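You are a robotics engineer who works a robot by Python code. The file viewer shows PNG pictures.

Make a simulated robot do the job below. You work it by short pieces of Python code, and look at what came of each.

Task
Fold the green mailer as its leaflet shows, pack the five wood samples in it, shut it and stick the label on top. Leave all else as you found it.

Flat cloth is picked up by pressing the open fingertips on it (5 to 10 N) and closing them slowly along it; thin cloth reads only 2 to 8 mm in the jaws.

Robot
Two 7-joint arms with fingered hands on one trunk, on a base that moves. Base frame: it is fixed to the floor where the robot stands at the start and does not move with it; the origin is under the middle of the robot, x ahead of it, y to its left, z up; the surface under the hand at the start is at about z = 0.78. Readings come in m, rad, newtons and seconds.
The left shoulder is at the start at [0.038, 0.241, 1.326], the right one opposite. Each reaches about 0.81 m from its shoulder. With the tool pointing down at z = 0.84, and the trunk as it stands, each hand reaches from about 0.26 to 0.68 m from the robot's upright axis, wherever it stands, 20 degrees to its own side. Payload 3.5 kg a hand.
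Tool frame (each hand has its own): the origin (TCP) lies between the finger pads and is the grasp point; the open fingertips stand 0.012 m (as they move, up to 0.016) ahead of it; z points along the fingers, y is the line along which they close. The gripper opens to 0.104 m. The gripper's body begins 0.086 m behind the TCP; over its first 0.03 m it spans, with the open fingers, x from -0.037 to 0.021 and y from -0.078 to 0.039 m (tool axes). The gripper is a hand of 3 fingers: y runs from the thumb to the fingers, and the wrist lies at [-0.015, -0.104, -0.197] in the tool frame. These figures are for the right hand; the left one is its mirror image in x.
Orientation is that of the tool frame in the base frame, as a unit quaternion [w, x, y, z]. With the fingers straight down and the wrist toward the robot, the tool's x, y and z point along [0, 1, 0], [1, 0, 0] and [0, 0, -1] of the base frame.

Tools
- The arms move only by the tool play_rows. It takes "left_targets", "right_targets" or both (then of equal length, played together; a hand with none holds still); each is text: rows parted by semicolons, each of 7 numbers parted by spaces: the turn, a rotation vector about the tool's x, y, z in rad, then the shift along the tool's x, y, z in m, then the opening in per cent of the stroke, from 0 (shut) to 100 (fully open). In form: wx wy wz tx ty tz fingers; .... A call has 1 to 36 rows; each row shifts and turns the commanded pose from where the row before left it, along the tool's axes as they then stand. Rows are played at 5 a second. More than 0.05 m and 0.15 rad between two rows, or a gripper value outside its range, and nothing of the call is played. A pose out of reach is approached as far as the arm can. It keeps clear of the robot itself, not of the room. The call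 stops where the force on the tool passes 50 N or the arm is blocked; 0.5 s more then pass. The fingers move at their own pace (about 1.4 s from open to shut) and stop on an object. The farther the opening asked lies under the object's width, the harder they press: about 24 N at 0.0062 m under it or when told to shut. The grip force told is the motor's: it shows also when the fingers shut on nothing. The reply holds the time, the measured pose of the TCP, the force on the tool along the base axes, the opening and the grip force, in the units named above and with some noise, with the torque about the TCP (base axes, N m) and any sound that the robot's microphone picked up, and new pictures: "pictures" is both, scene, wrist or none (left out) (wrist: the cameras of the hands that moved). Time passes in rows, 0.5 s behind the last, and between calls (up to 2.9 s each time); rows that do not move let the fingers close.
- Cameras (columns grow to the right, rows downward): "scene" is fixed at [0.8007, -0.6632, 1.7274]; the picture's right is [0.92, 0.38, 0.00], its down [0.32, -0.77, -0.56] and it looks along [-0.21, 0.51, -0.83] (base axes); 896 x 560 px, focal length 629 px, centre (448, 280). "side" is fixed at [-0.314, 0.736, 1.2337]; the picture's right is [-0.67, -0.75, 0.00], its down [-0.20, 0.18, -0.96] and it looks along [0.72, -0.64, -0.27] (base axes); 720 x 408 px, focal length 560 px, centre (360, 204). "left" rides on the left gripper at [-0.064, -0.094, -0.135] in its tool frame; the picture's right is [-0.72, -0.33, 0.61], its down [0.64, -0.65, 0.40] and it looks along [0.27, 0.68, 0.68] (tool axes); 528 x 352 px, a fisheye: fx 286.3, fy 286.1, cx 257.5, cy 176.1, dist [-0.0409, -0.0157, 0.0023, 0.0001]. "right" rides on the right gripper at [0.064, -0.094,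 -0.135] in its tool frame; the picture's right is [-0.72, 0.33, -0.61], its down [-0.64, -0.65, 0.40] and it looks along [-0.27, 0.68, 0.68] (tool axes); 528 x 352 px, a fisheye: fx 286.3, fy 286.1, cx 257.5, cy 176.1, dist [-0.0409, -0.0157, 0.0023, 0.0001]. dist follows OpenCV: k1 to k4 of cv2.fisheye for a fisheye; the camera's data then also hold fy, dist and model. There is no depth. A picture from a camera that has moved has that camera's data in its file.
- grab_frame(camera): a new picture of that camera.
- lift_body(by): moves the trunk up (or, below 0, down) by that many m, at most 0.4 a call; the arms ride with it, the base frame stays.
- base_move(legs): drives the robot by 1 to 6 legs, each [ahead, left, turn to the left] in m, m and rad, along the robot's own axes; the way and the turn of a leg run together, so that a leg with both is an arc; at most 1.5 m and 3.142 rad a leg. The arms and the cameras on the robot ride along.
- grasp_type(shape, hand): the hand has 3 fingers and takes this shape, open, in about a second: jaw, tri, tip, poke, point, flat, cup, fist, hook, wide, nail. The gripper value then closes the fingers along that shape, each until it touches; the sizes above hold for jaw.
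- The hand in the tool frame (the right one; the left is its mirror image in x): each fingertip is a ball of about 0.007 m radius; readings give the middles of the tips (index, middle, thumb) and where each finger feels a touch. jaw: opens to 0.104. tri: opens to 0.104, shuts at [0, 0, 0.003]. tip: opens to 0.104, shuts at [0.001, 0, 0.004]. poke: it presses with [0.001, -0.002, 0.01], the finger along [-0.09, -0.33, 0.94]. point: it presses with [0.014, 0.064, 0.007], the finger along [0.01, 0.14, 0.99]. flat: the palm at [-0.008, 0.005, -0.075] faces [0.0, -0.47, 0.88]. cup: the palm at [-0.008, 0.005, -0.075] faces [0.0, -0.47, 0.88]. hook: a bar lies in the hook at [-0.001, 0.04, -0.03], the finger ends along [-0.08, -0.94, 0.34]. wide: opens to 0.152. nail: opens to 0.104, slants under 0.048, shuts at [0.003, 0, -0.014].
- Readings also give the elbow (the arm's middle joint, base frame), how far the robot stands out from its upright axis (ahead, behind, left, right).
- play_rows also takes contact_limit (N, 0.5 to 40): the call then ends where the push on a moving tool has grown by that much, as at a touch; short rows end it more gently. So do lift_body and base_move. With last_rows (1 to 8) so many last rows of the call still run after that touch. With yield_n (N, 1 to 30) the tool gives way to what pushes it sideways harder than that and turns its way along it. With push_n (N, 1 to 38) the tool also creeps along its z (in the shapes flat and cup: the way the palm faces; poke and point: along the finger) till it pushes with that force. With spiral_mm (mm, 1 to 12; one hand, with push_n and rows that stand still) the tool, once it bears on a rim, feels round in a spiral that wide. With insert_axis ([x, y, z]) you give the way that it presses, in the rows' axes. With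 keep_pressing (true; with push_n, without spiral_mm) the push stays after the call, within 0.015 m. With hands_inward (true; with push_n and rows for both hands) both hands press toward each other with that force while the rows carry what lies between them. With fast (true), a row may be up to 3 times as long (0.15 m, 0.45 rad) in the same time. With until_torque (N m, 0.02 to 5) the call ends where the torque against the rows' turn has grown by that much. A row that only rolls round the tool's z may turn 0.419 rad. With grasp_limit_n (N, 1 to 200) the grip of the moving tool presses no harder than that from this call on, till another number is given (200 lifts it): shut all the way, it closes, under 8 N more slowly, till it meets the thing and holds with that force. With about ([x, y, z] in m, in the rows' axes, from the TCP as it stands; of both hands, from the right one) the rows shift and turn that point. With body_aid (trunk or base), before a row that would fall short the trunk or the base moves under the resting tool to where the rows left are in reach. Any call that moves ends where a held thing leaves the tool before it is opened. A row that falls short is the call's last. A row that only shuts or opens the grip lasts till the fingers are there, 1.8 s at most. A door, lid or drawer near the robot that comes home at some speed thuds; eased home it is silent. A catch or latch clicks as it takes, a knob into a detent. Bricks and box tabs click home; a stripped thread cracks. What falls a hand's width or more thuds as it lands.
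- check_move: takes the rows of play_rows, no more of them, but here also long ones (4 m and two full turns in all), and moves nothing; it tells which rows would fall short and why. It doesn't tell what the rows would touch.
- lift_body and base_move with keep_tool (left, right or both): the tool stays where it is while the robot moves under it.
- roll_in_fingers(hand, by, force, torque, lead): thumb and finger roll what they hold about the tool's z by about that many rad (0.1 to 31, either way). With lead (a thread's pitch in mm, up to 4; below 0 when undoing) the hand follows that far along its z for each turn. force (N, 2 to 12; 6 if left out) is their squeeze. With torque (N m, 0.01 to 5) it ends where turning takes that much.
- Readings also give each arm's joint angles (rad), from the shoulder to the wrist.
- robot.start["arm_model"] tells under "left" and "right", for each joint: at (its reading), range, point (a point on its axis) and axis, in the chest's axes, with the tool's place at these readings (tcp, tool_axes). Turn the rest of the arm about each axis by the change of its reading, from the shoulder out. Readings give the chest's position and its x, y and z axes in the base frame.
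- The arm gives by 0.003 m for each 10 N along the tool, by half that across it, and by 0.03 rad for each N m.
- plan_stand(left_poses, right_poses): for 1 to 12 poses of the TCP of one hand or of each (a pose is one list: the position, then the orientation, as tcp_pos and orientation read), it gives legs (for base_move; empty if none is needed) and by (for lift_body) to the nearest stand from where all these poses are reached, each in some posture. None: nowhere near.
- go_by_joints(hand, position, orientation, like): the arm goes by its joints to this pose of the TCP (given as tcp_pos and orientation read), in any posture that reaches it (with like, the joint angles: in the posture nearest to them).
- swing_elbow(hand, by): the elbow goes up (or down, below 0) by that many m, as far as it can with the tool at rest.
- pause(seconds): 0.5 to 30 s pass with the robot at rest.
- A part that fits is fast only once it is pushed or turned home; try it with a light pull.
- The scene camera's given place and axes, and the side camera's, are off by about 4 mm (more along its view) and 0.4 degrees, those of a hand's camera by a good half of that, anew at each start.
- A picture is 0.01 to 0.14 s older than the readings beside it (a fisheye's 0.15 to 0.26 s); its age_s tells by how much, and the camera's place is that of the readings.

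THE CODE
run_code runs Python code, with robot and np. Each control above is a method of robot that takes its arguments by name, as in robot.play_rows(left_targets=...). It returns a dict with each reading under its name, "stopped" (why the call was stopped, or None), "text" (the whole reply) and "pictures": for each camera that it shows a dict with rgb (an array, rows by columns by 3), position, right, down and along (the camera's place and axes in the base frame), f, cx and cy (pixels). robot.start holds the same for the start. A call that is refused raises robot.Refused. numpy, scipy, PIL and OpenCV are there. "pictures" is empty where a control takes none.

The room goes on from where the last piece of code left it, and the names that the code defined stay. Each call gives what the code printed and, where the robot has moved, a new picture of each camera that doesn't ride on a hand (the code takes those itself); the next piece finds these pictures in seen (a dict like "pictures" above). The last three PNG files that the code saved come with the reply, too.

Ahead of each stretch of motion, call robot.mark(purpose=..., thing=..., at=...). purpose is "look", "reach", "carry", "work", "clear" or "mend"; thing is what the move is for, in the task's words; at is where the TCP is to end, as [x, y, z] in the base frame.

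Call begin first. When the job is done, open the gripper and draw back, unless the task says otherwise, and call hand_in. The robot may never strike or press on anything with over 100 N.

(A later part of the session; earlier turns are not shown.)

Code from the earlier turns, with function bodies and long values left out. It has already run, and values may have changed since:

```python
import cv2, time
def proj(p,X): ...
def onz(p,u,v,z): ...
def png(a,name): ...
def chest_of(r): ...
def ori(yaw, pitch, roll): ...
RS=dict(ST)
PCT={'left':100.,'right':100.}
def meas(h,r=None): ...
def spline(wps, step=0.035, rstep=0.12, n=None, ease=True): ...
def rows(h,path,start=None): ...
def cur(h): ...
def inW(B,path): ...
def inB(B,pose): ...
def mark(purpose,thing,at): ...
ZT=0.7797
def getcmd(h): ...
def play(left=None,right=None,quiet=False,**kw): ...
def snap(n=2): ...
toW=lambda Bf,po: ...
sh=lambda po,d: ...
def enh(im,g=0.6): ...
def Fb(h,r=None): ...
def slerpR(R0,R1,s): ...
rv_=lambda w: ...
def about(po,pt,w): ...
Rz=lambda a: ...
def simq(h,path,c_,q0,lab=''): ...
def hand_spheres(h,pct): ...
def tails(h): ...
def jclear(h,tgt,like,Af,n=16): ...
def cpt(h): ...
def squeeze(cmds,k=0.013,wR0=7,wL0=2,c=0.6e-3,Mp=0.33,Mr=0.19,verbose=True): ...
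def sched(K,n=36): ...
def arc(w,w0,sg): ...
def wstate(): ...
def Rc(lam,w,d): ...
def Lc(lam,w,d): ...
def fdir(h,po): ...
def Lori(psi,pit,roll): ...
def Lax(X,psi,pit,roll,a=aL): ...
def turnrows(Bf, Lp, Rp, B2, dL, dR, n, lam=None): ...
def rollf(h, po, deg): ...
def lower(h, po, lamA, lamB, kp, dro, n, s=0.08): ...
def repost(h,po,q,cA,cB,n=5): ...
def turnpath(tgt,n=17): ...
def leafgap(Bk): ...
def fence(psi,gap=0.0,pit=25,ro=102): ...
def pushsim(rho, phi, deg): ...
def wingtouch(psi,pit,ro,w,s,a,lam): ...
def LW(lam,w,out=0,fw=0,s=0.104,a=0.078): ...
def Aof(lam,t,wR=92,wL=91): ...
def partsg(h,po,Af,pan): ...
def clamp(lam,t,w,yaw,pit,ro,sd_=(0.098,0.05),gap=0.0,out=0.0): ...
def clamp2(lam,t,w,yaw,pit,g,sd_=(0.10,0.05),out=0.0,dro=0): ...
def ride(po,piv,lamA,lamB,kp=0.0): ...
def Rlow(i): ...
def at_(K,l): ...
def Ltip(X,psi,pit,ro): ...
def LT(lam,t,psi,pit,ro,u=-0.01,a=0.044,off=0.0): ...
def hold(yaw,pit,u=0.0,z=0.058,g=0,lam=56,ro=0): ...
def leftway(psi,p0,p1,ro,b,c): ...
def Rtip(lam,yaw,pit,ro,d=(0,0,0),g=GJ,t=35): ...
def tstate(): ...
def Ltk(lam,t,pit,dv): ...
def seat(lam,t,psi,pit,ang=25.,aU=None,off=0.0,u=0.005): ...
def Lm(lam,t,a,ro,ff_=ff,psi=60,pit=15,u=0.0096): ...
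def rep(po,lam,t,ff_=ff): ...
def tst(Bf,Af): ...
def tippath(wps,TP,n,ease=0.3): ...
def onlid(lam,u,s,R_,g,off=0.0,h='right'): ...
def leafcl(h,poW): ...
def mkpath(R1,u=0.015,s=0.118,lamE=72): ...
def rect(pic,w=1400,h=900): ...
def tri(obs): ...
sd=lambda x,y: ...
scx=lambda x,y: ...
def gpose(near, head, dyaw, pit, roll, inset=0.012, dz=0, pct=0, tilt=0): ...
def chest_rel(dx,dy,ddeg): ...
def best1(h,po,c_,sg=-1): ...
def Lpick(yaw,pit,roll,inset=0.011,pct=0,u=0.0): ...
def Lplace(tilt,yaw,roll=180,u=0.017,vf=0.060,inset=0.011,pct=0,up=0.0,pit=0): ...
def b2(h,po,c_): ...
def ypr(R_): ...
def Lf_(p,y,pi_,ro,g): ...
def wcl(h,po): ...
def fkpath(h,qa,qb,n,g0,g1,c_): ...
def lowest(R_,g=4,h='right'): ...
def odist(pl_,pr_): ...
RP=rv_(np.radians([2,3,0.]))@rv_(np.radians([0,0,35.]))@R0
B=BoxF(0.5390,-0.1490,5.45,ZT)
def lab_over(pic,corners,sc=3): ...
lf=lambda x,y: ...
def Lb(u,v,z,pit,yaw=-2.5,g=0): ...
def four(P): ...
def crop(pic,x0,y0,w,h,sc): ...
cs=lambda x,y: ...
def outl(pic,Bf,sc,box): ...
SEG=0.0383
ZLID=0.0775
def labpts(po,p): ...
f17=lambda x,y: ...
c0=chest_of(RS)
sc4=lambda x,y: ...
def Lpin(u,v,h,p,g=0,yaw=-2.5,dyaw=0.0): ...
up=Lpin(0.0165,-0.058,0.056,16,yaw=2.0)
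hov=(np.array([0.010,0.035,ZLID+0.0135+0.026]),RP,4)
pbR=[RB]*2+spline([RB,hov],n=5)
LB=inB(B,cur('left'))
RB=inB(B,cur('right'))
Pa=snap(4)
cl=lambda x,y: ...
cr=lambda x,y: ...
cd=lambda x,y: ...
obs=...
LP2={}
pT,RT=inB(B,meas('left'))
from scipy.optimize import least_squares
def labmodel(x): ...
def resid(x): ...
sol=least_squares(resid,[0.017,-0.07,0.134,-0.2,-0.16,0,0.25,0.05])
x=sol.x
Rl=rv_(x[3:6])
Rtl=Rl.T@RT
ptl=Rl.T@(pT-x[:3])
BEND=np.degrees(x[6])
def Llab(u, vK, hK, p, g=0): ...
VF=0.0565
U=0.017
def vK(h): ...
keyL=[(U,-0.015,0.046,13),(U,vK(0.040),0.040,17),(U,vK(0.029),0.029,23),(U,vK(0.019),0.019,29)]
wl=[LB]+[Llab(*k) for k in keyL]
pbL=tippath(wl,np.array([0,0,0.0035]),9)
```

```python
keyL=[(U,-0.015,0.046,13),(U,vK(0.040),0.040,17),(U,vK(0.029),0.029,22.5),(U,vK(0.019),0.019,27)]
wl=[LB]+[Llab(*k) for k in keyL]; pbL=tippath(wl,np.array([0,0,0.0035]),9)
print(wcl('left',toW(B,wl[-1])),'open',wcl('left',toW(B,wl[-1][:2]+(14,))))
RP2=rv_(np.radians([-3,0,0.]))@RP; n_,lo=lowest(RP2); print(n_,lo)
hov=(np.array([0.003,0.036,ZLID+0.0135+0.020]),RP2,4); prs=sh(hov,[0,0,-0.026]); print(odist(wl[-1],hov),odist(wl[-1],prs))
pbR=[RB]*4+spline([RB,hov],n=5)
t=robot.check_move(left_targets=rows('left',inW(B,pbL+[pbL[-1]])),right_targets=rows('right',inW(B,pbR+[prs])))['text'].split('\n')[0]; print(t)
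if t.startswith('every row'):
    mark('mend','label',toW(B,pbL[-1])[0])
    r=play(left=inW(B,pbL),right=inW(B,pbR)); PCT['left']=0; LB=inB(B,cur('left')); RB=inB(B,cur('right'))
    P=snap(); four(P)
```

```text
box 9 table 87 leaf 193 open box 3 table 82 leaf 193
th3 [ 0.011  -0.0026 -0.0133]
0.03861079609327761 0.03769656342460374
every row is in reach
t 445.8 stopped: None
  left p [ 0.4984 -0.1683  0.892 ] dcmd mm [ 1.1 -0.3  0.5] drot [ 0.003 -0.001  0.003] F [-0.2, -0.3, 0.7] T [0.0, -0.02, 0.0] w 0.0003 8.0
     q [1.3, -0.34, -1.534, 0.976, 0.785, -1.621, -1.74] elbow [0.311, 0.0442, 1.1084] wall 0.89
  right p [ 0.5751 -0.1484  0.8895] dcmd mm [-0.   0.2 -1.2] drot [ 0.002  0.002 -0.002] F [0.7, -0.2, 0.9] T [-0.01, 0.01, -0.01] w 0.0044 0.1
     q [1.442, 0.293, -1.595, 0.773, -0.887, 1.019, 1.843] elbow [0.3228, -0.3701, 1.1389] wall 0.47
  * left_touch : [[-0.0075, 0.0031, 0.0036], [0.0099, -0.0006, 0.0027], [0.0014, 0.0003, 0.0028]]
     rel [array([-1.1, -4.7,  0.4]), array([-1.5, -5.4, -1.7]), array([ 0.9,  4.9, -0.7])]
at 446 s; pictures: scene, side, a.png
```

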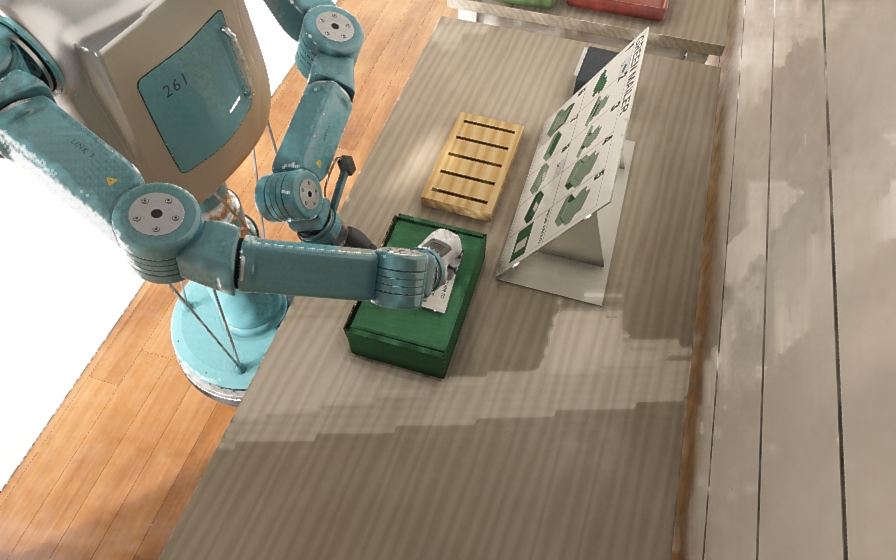

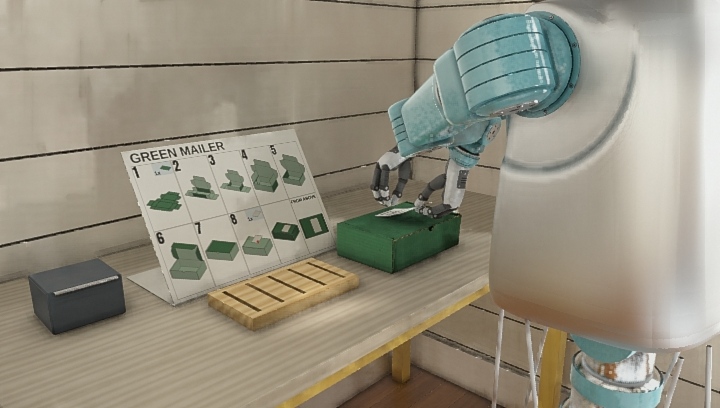

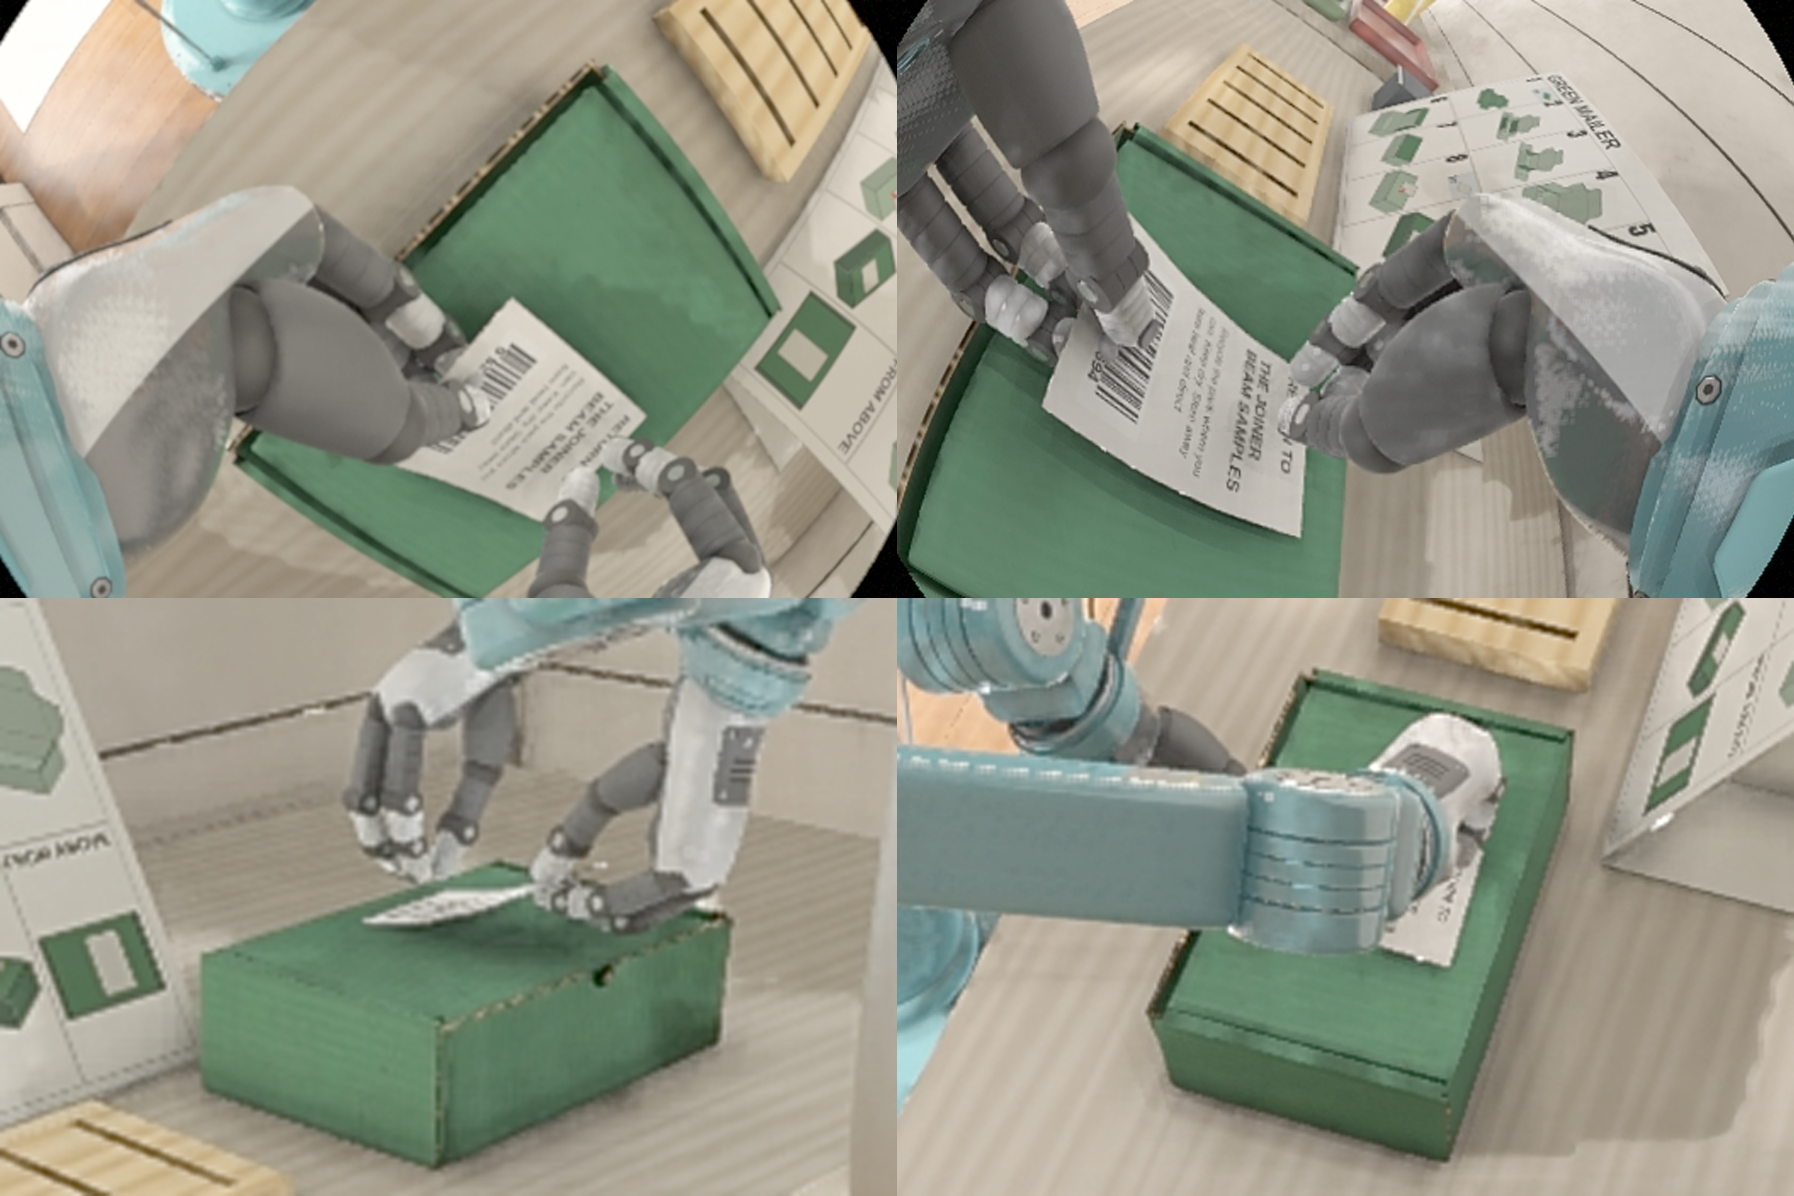

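```python
FLc=B.B(onz(P['left'],*f17(646,414),ZT+0.078)); FRc=B.B(onz(P['right'],*f17(1301-897,537),ZT+0.078))
FL2,e1=tri([(P['left'],*f17(646,414)),(P['side'],290+363/4.271-0.4,140+(921-598)/4.271-0.4)]); FR2,e2=tri([(P['right'],*f17(1301-897,537)),(P['scene'],260+(1450-897)/2.99-0.3,190+(966-598)/2.99-0.3)])
print('FL',FLc,B.B(FL2),'FR',FRc,B.B(FR2))
ok=0.048<FLc[1]<0.068 and 0.048<FRc[1]<0.068 and abs(FLc[1]-FRc[1])<0.007
if ok:
    z0=RB[0][2]; pb=[(np.r_[RB[0][:2],z],RB[1],4) for z in (z0-0.004,z0-0.011,0.0955,0.093)]
    mark('work','label',toW(B,pb[-1])[0])
    r=play(right=inW(B,pb),quiet=True)
    r=play(right=[cur('right')]*7,push_n=14,keep_pressing=True); PCT['right']=4
    print(Fb('left'),Fb('right'),cpt('right') if 'right_touch' in RS else None)
    P=snap(); four(P)
```

```text
FL [-0.0288  0.0524  0.078 ] [-0.0288  0.0521  0.0781] FR [0.0512 0.0599 0.078 ] [0.051  0.0584 0.081 ]
at 446 s; pictures: none, as the robot has not moved
```

```python
NR2,e=tri([(P['right'],*f17(1042-897,406)),(P['side'],290+605/4.271-0.4,140+(863-598)/4.271-0.4)]); print('NR',B.B(NR2),e)
piv=LB[0]+0.0035*LB[1][:,2]
tgt=sh(about(about(LB,piv,np.radians(1.8)*np.array([0,1.,0])),piv,[0,0,-np.radians(4.5)]),[-0.001,0.001,0])[:2]+(0,)
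pbL=spline([LB[:2]+(0,),tgt],n=4); print(wcl('left',toW(B,tgt)),odist(tgt,RB))
hov=(RB[0]+[0.002,0,-0.006],RB[1],4)
mark('mend','label',toW(B,tgt)[0])
r=play(left=inW(B,pbL),right=inW(B,spline([RB,hov],n=4))); PCT['left']=0; LB=inB(B,cur('left')); RB=inB(B,cur('right'))
P=snap(); four(P)
```

```text
NR [ 0.0548 -0.048   0.1124] [array([ 1.4, -0.2]), array([0.3, 0. ])]
box 8 table 87 leaf 192 0.04260592379829638
t 447.0 stopped: None
  left p [ 0.4992 -0.1667  0.891 ] dcmd mm [ 1.   0.  -0.5] drot [ 0.    -0.004  0.003] F [0.2, -0.1, 0.4] T [0.02, -0.01, 0.03] w 0.0003 7.9
     q [1.304, -0.314, -1.557, 1.026, 0.784, -1.623, -1.792] elbow [0.3115, 0.0485, 1.1098] wall 0.89
  right p [ 0.5764 -0.1507  0.8844] dcmd mm [ 1.1 -0.1 -0.3] drot [ 0.002  0.002 -0.002] F [0.0, 0.1, -0.5] T [-0.01, 0.0, -0.05] w 0.0044 0.0
     q [1.431, 0.284, -1.592, 0.754, -0.885, 1.021, 1.826] elbow [0.3237, -0.3707, 1.135] wall 0.47
  * left_touch : [[-0.0066, 0.0029, 0.0029], [0.0098, 0.0003, 0.0034], [0.0015, 0.0013, 0.0031]]
     rel [array([-0.2, -4.9, -0.3]), array([-1.6, -4.5, -1. ]), array([ 1. ,  5.9, -0.4])]
at 447 s; pictures: scene, side, a.png
```

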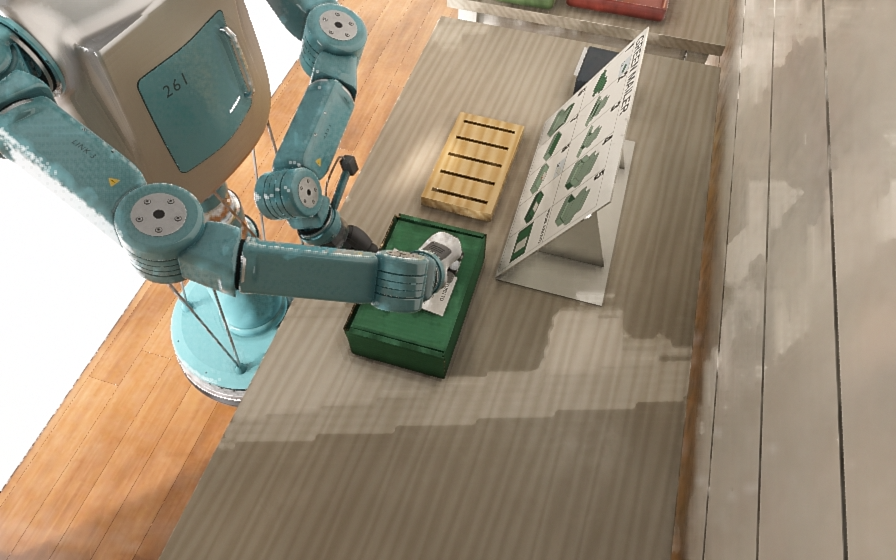

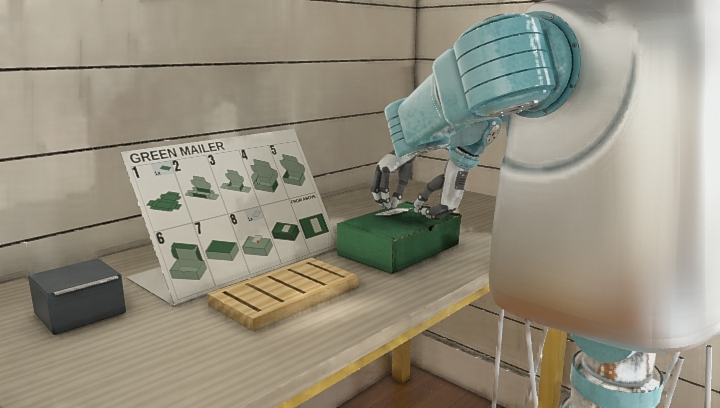

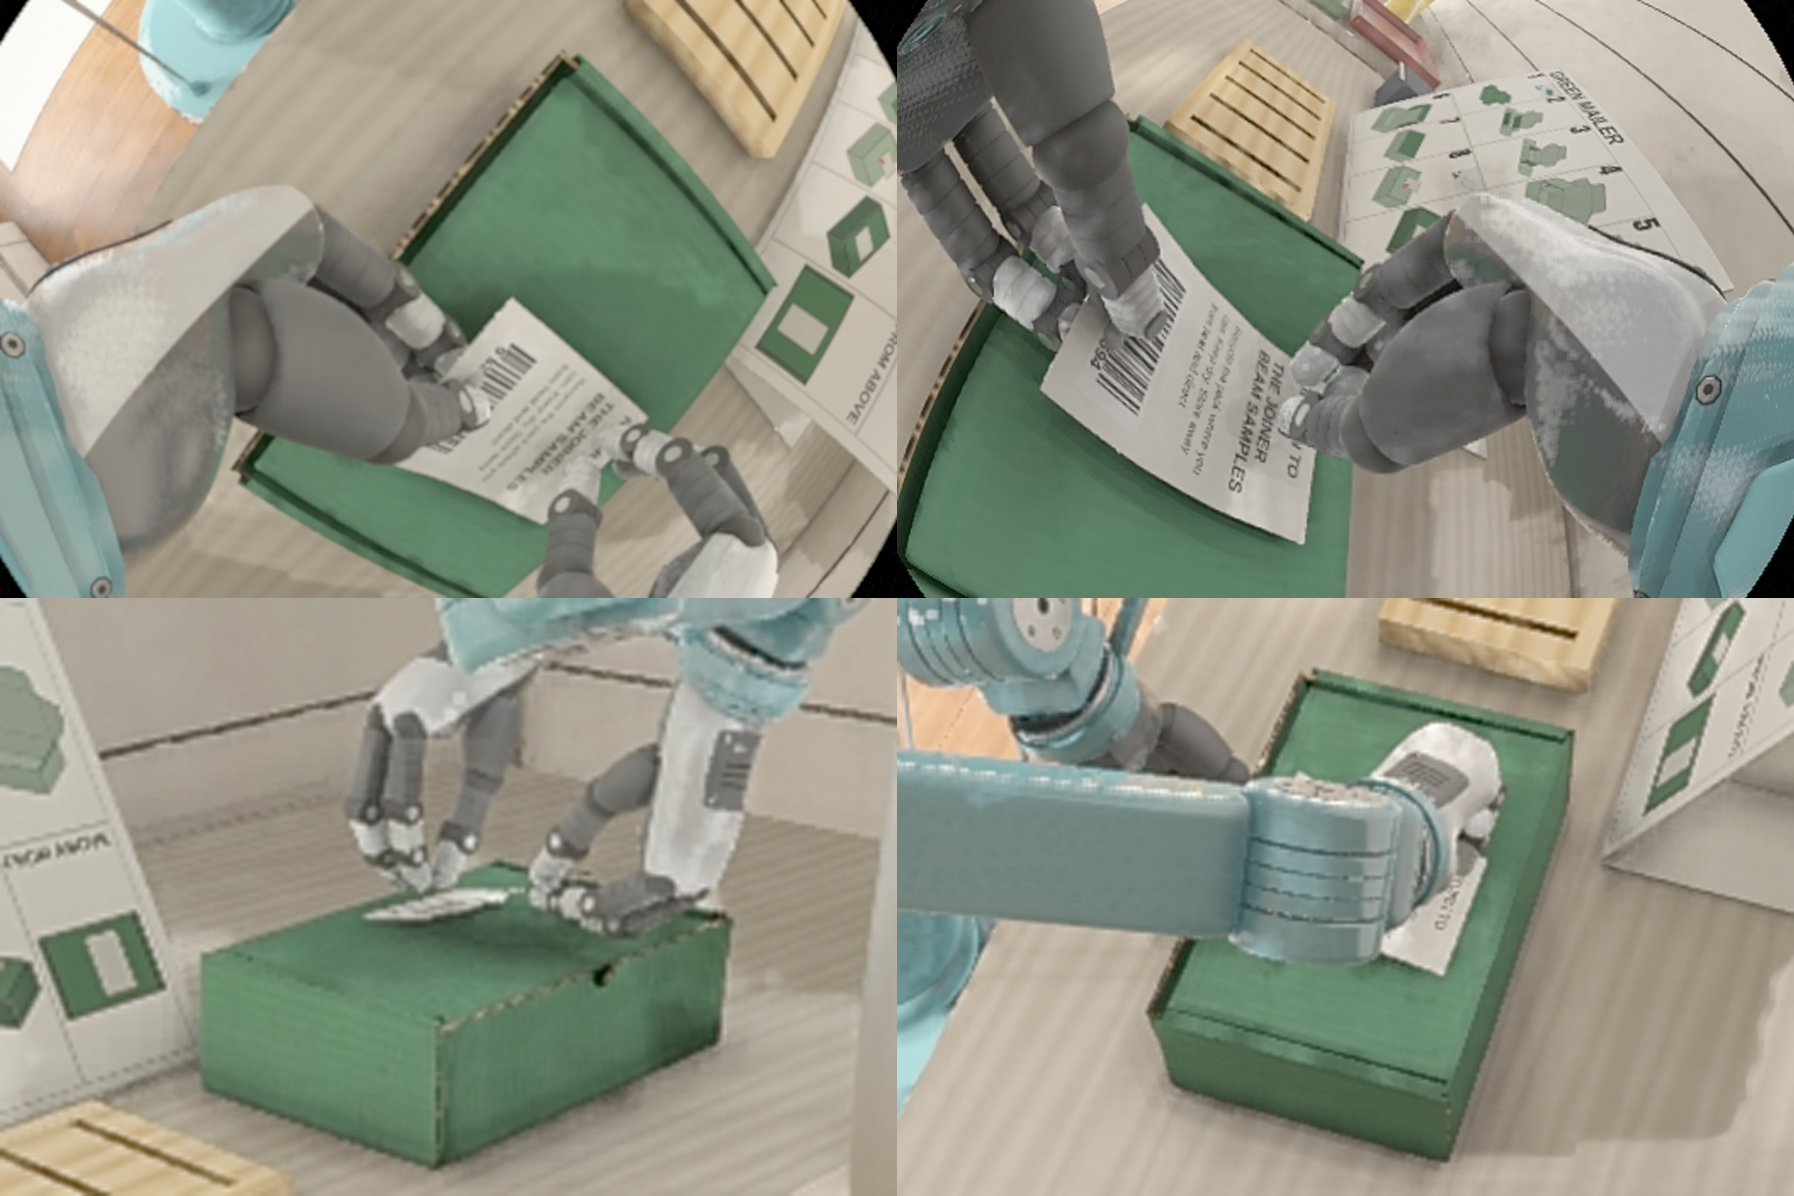

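```python
FL2,e1=tri([(P['left'],*f17(647,417)),(P['side'],290+364/4.271-0.4,140+(917-598)/4.271-0.4)]); FR2,e2=tri([(P['right'],*f17(1305-897,544)),(P['scene'],260+(1444-897)/2.99-0.3,190+(975-598)/2.99-0.3)])
FLc,FRc=B.B(FL2),B.B(FR2); print('FL',FLc,'FR',FRc)
ok=0.048<FLc[1]<0.068 and 0.048<FRc[1]<0.068 and abs(FLc[1]-FRc[1])<0.006
if ok:
    z0=RB[0][2]; pb=[(np.r_[RB[0][:2],z],RB[1],4) for z in (z0-0.004,0.096,0.093)]
    mark('work','label',toW(B,pb[-1])[0])
    r=play(right=inW(B,pb),quiet=True)
    r=play(right=[cur('right')]*7,push_n=14,keep_pressing=True); PCT['right']=4
    print(Fb('left'),Fb('right'),cpt('right') if 'right_touch' in RS else None)
    P=snap(); four(P)
```

```text
FL [-0.0228  0.0587  0.079 ] FR [0.0559 0.0567 0.079 ]
t 450.2 stopped: None
  left p [ 0.4995 -0.1663  0.8908] dcmd mm [ 1.3  0.4 -0.7] drot [-0.001 -0.007  0.004] F [3.5, -0.3, -1.4] T [-0.02, 0.0, -0.03] w 0.0003 8.0
     q [1.304, -0.314, -1.557, 1.021, 0.784, -1.62, -1.794] elbow [0.314, 0.0501, 1.1078] wall 0.89
  right p [ 0.5756 -0.151   0.8704] dcmd mm [ 0.7 -1.5  6.1] drot [ 0.     0.    -0.006] F [-2.1, -2.8, 12.5] T [-0.2, 0.08, -0.01] w 0.0045 0.1
     q [1.403, 0.257, -1.585, 0.689, -0.88, 1.028, 1.782] elbow [0.3211, -0.3596, 1.1289] wall 0.48
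  * left_mean force : [2.3, 0.28, -1.45]
  * left_touch : [[-0.0073, 0.0033, 0.0037], [0.0097, -0.0005, 0.0032], [0.0008, 0.0017, 0.0028]]
     rel [array([-1.3, -4.6, -0.2]), array([-1. , -4.4, -0.4]), array([2.5, 6.3, 0.3])]
  * right_mean force : [-1.71, -3.19, 11.92]
  * right_still pressing with : 14
  * right_touch : [None, None, [0.0037, -0.0135, 0.0118]]
     rel [None, None, array([ 2.5, -3.3,  8.5])]
[-0.1  2.3 -1.4] [ 3.  -2.  11.9] [array([0.016 , 0.0295, 0.0773])]
at 450 s; pictures: scene, side, a.png
```

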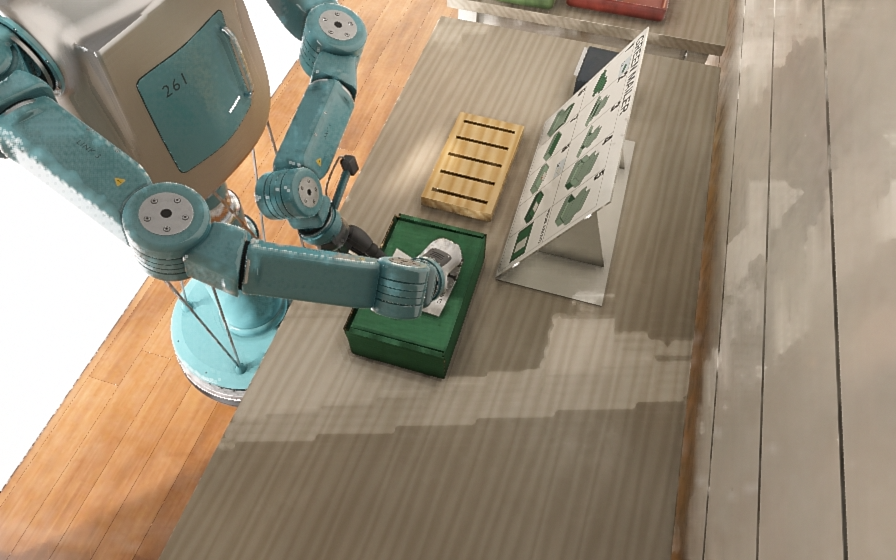

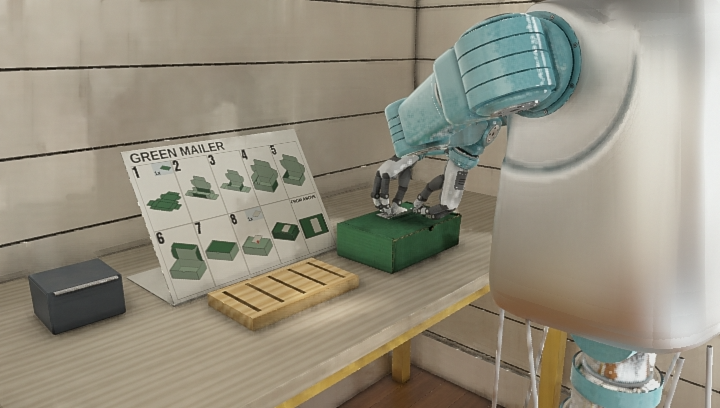

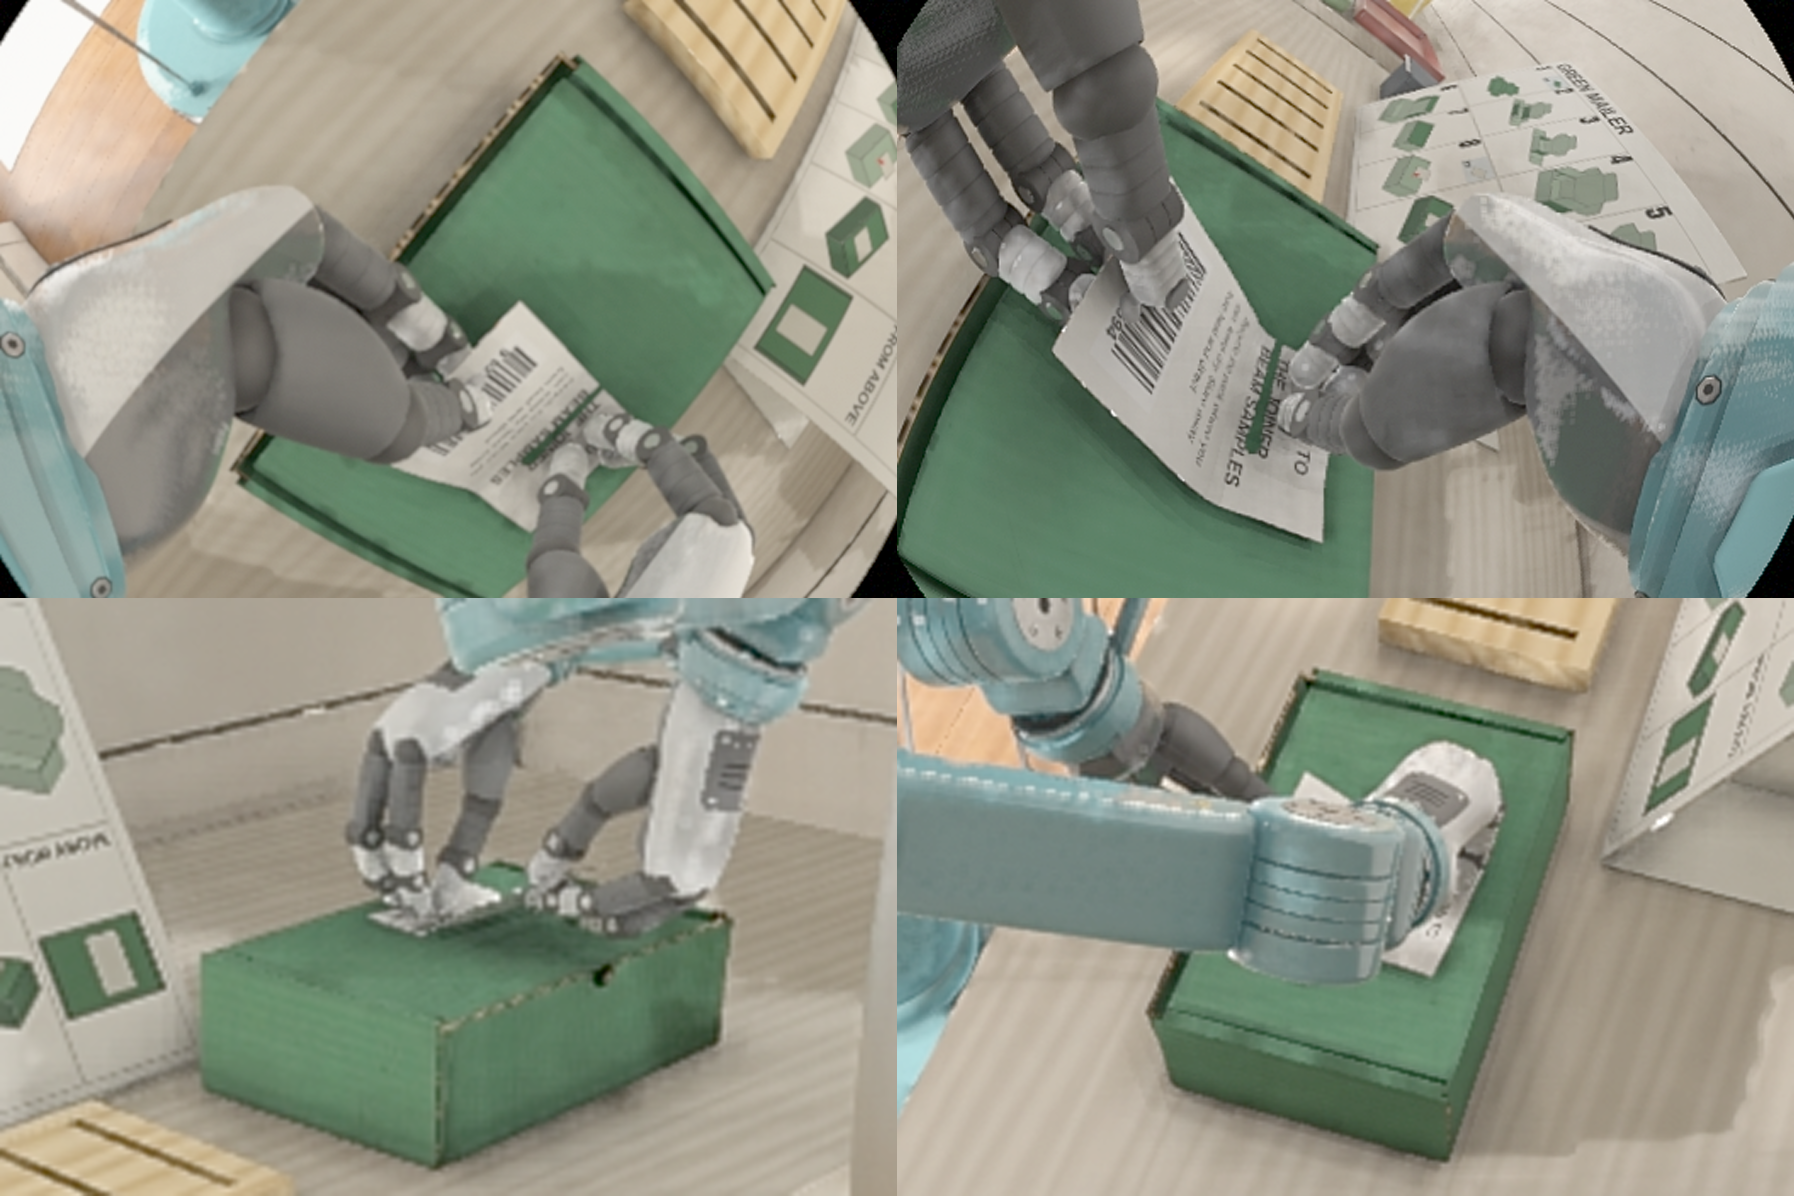

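```python
LB=inB(B,cur('left')); o1=LB[:2]+(14,)
mark('clear','label',toW(B,sh(o1,[0,-0.030,0.005]))[0])
r=play(left=inW(B,[o1]*4)); print(Fb('left'),Fb('right'))
pbL=[sh(o1,[0,-v,z]) for v,z in [(0.004,0.0015),(0.009,0.003),(0.014,0.004),(0.019,0.0045),(0.024,0.005),(0.030,0.005)]]
r=play(left=inW(B,pbL),contact_limit=6); PCT['left']=14; LB=inB(B,cur('left'))
print(Fb('left'),Fb('right'),cpt('right') if 'right_touch' in RS else None)
P=snap(); four(P)
```

```text
t 452.8 stopped: None
  left p [ 0.4987 -0.1664  0.8913] dcmd mm [ 0.5  0.3 -0.2] drot [-0.001 -0.007  0.004] F [-0.3, 0.6, 0.1] T [0.01, -0.02, 0.04] w 0.0138 0.0
     q [1.304, -0.314, -1.557, 1.023, 0.784, -1.621, -1.792] elbow [0.3118, 0.0516, 1.1063] wall 0.90
  right p [ 0.5755 -0.1504  0.8701] dcmd mm [ 0.6 -0.9  5.8] drot [ 0.     0.002 -0.004] F [-3.0, -1.5, 13.5] T [-0.15, 0.12, 0.0] w 0.0047 0.0
     q [1.403, 0.255, -1.585, 0.688, -0.88, 1.028, 1.784] elbow [0.3211, -0.3596, 1.1289] wall 0.48
  * left_mean force : [1.34, 0.21, -0.87]
  * left_touch : [[-0.0065, 0.0083, 0.0046], None, None]
     rel [array([-0.8, -6.4,  0.7]), None, None]
  * right_mean force : [-3.64, -2.6, 13.52]
  * right_still pressing with : 14
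  * right_touch : [None, None, [0.0029, -0.0126, 0.012]]
     rel [None, None, array([ 3. , -1.8,  8.7])]
[-0.1  1.4 -0.9] [ 2.2 -3.9 13.5]
t 454.6 stopped: None
  left p [ 0.4697 -0.1697  0.8963] dcmd mm [ 1.3 -0.1 -0.2] drot [-0.001 -0.007  0.004] F [0.8, 0.7, -0.6] T [0.03, 0.0, 0.03] w 0.0151 0.1
     q [1.288, -0.3, -1.56, 1.152, 0.778, -1.698, -1.709] elbow [0.3154, 0.0523, 1.1055] wall 0.90
  right p [ 0.5756 -0.1503  0.8702] dcmd mm [ 0.7 -0.8  5.9] drot [ 0.002 -0.002 -0.004] F [-3.9, -2.3, 13.5] T [-0.17, 0.12, -0.01] w 0.0047 0.1
     q [1.403, 0.253, -1.585, 0.688, -0.88, 1.028, 1.782] elbow [0.3211, -0.3596, 1.1289] wall 0.48
  * right_still pressing with : 14
  * right_touch : [None, None, [0.0026, -0.0128, 0.0119]]
     rel [None, None, array([ 2.7, -2. ,  8.6])]
[-0.6  0.9 -0.6] [ 1.9 -4.1 13.5] [array([0.0149, 0.0309, 0.077 ])]
at 455 s; pictures: scene, side, a.png
```

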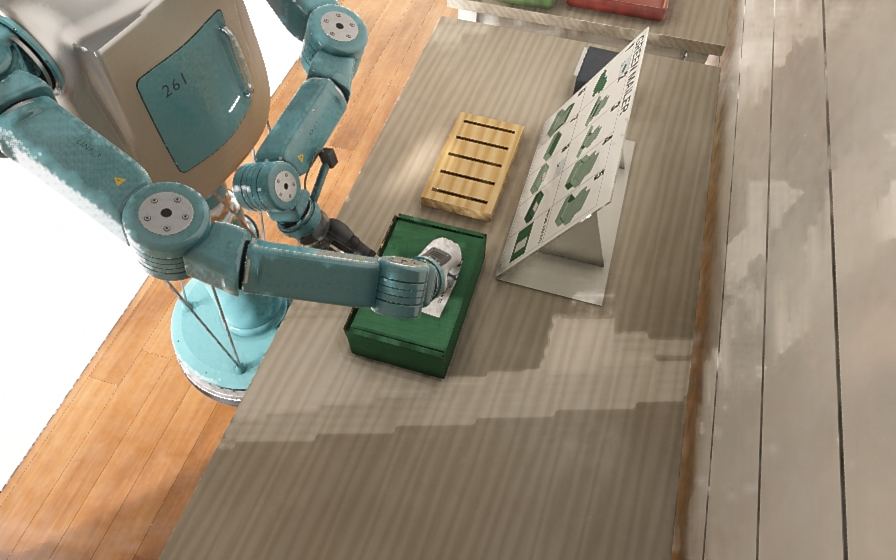

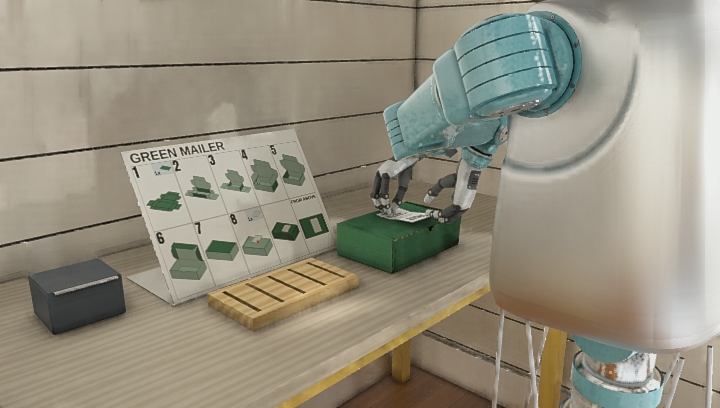

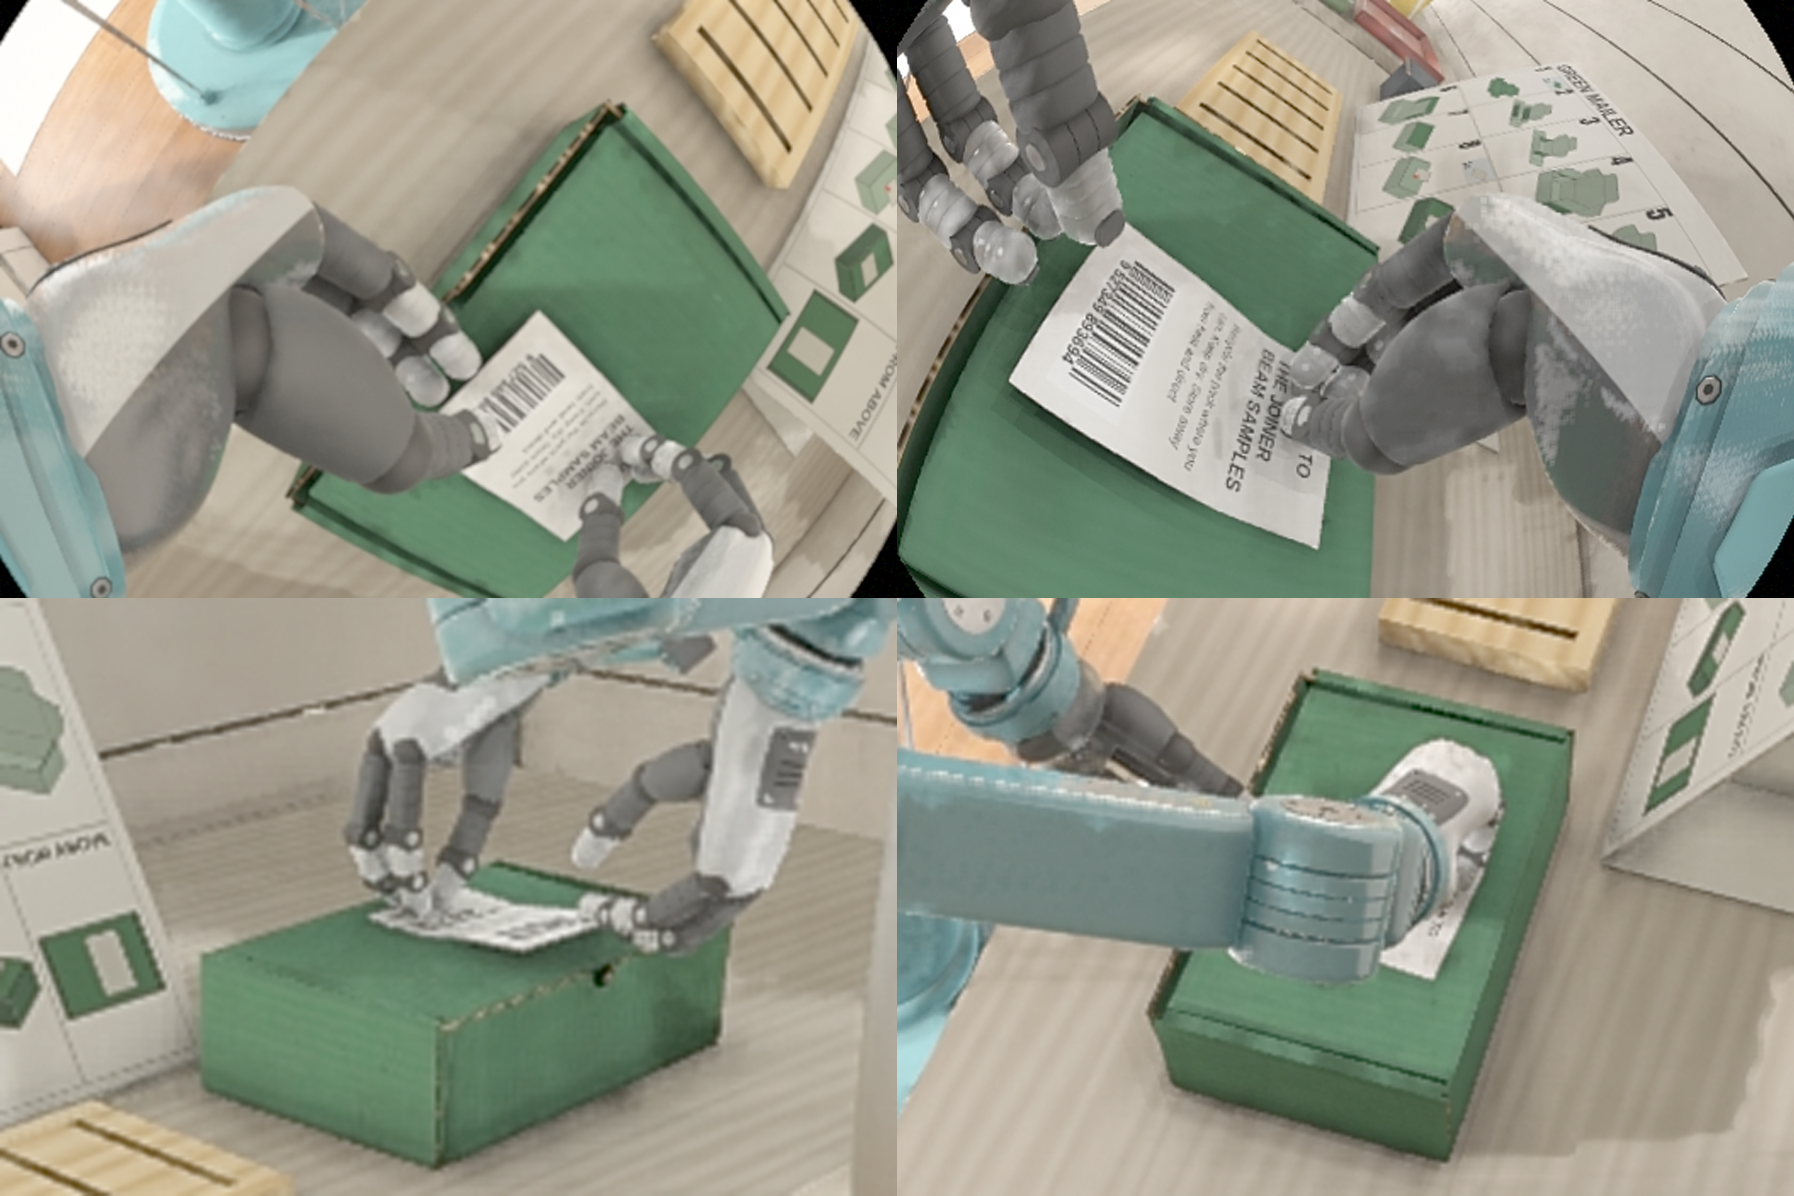

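```python
qL=np.array(RS['left_joint angles']); c0=chest_of(RS); LB=inB(B,cur('left'))
N,C,r_=hand_spheres('left',4)
Rw_=rv_(np.array([-np.radians(30),0,0]))@ori(22,0,186); X=C@Rw_.T; i=np.argmax(X[:,1]+r_); fr=X[i]+[0,r_[i],0]
zc=0.062; vw=-0.0805-zc*np.tan(np.radians(4.5)); UW=-0.028
preW=(np.array([UW,vw-0.008,zc])-fr,Rw_,4); pushW=(np.array([UW,-0.079,zc])-fr,Rw_,4)
wps=[LB[:2]+(14,),(LB[0]+[-0.010,-0.028,0.002],slerpR(LB[1],Rw_,0.35),10),sh(preW,[0.008,-0.006,0.020]),preW]
pb=spline(wps,step=0.022); print(N[i],len(pb),[' '.join(wcl('left',toW(B,x)).split(' ')[:2]) for x in pb]); simq('left',inW(B,pb+[pushW]),c0,qL)
RBn=inB(B,meas('right'))+(4,); print('other at end of wipe',odist(preW,sh(RBn,[0,-0.078,0])),odist(pushW,sh(RBn,[0,-0.078,0])))
mark('reach','front wall of the mailer',toW(B,preW)[0])
r=play(left=inW(B,pb),quiet=True); LB=preW; print(r['stopped'],Fb('left'),Fb('right'),r.get('right_still pressing with'))
getcmd('right'); RB=inB(B,cur('right')); print(RB[0])
P0=snap()
mark('work','label',toW(B,sh(RBn,[0,-0.078,0]))[0])
r=play(right=inW(B,[sh(RB,[0,-v,0])[:2]+(4,) for v in (0.002,0.006,0.011,0.016)]),push_n=9,keep_pressing=True); PCT['right']=4
print(Fb('left'),Fb('right'),cpt('right') if 'right_touch' in RS else None)
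P=snap(); four(P)
png(np.concatenate([crop(P0['scene'],400,270,70,60,10),crop(P['scene'],400,270,70,60,10)],1),'b.png')
png(np.concatenate([crop(P0['side'],360,190,90,50,10),crop(P['side'],360,190,90,50,10)],0),'c.png')
```

```text
th3 6 ['box 17', 'box 23', 'box 18', 'box 15', 'box 11', 'box 6']
    n 7 err 0.000 marg 0.17 body 0.09 wall 0.92 dq 0.17 |q6| 1.33 [ 1.15  0.16 -1.65  1.72  0.59 -1.33 -1.69] elb z 1.05
other at end of wipe 0.05116441968715541 0.039699501620671596
None [0.  0.  0.6] [ 1.  -2.4 12.8] 14
[0.0037 0.0357 0.0846]
t 457.7 stopped: None
  left p [ 0.4294 -0.1271  0.8336] dcmd mm [ 2.2  0.1 -0.7] drot [0.002 0.    0.006] F [0.7, 0.0, -1.0] T [0.01, 0.02, 0.01] w 0.0055 0.0
     q [1.134, 0.15, -1.66, 1.745, 0.571, -1.361, -1.656] elbow [0.3196, 0.1861, 1.0487] wall 1.03
  right p [ 0.5616 -0.1511  0.8699] dcmd mm [2.2 0.2 4.2] drot [ 0.004 -0.006 -0.007] F [3.3, -0.1, 7.9] T [-0.07, -0.01, 0.0] w 0.0045 0.1
     q [1.405, 0.346, -1.607, 0.874, -0.906, 0.951, 1.855] elbow [0.3162, -0.3854, 1.1308] wall 0.46
  * right_still pressing with : 9
  * right_touch : [None, None, [0.0023, -0.0145, 0.0123]]
     rel [None, None, array([ 3.7, -4.8,  8.9])]
[ 0.1  0.7 -1. ] [0.4 3.3 7.9] [array([0.0159, 0.0168, 0.0761])]
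at 458 s; pictures: scene, side, a.png, b.png, c.png
```

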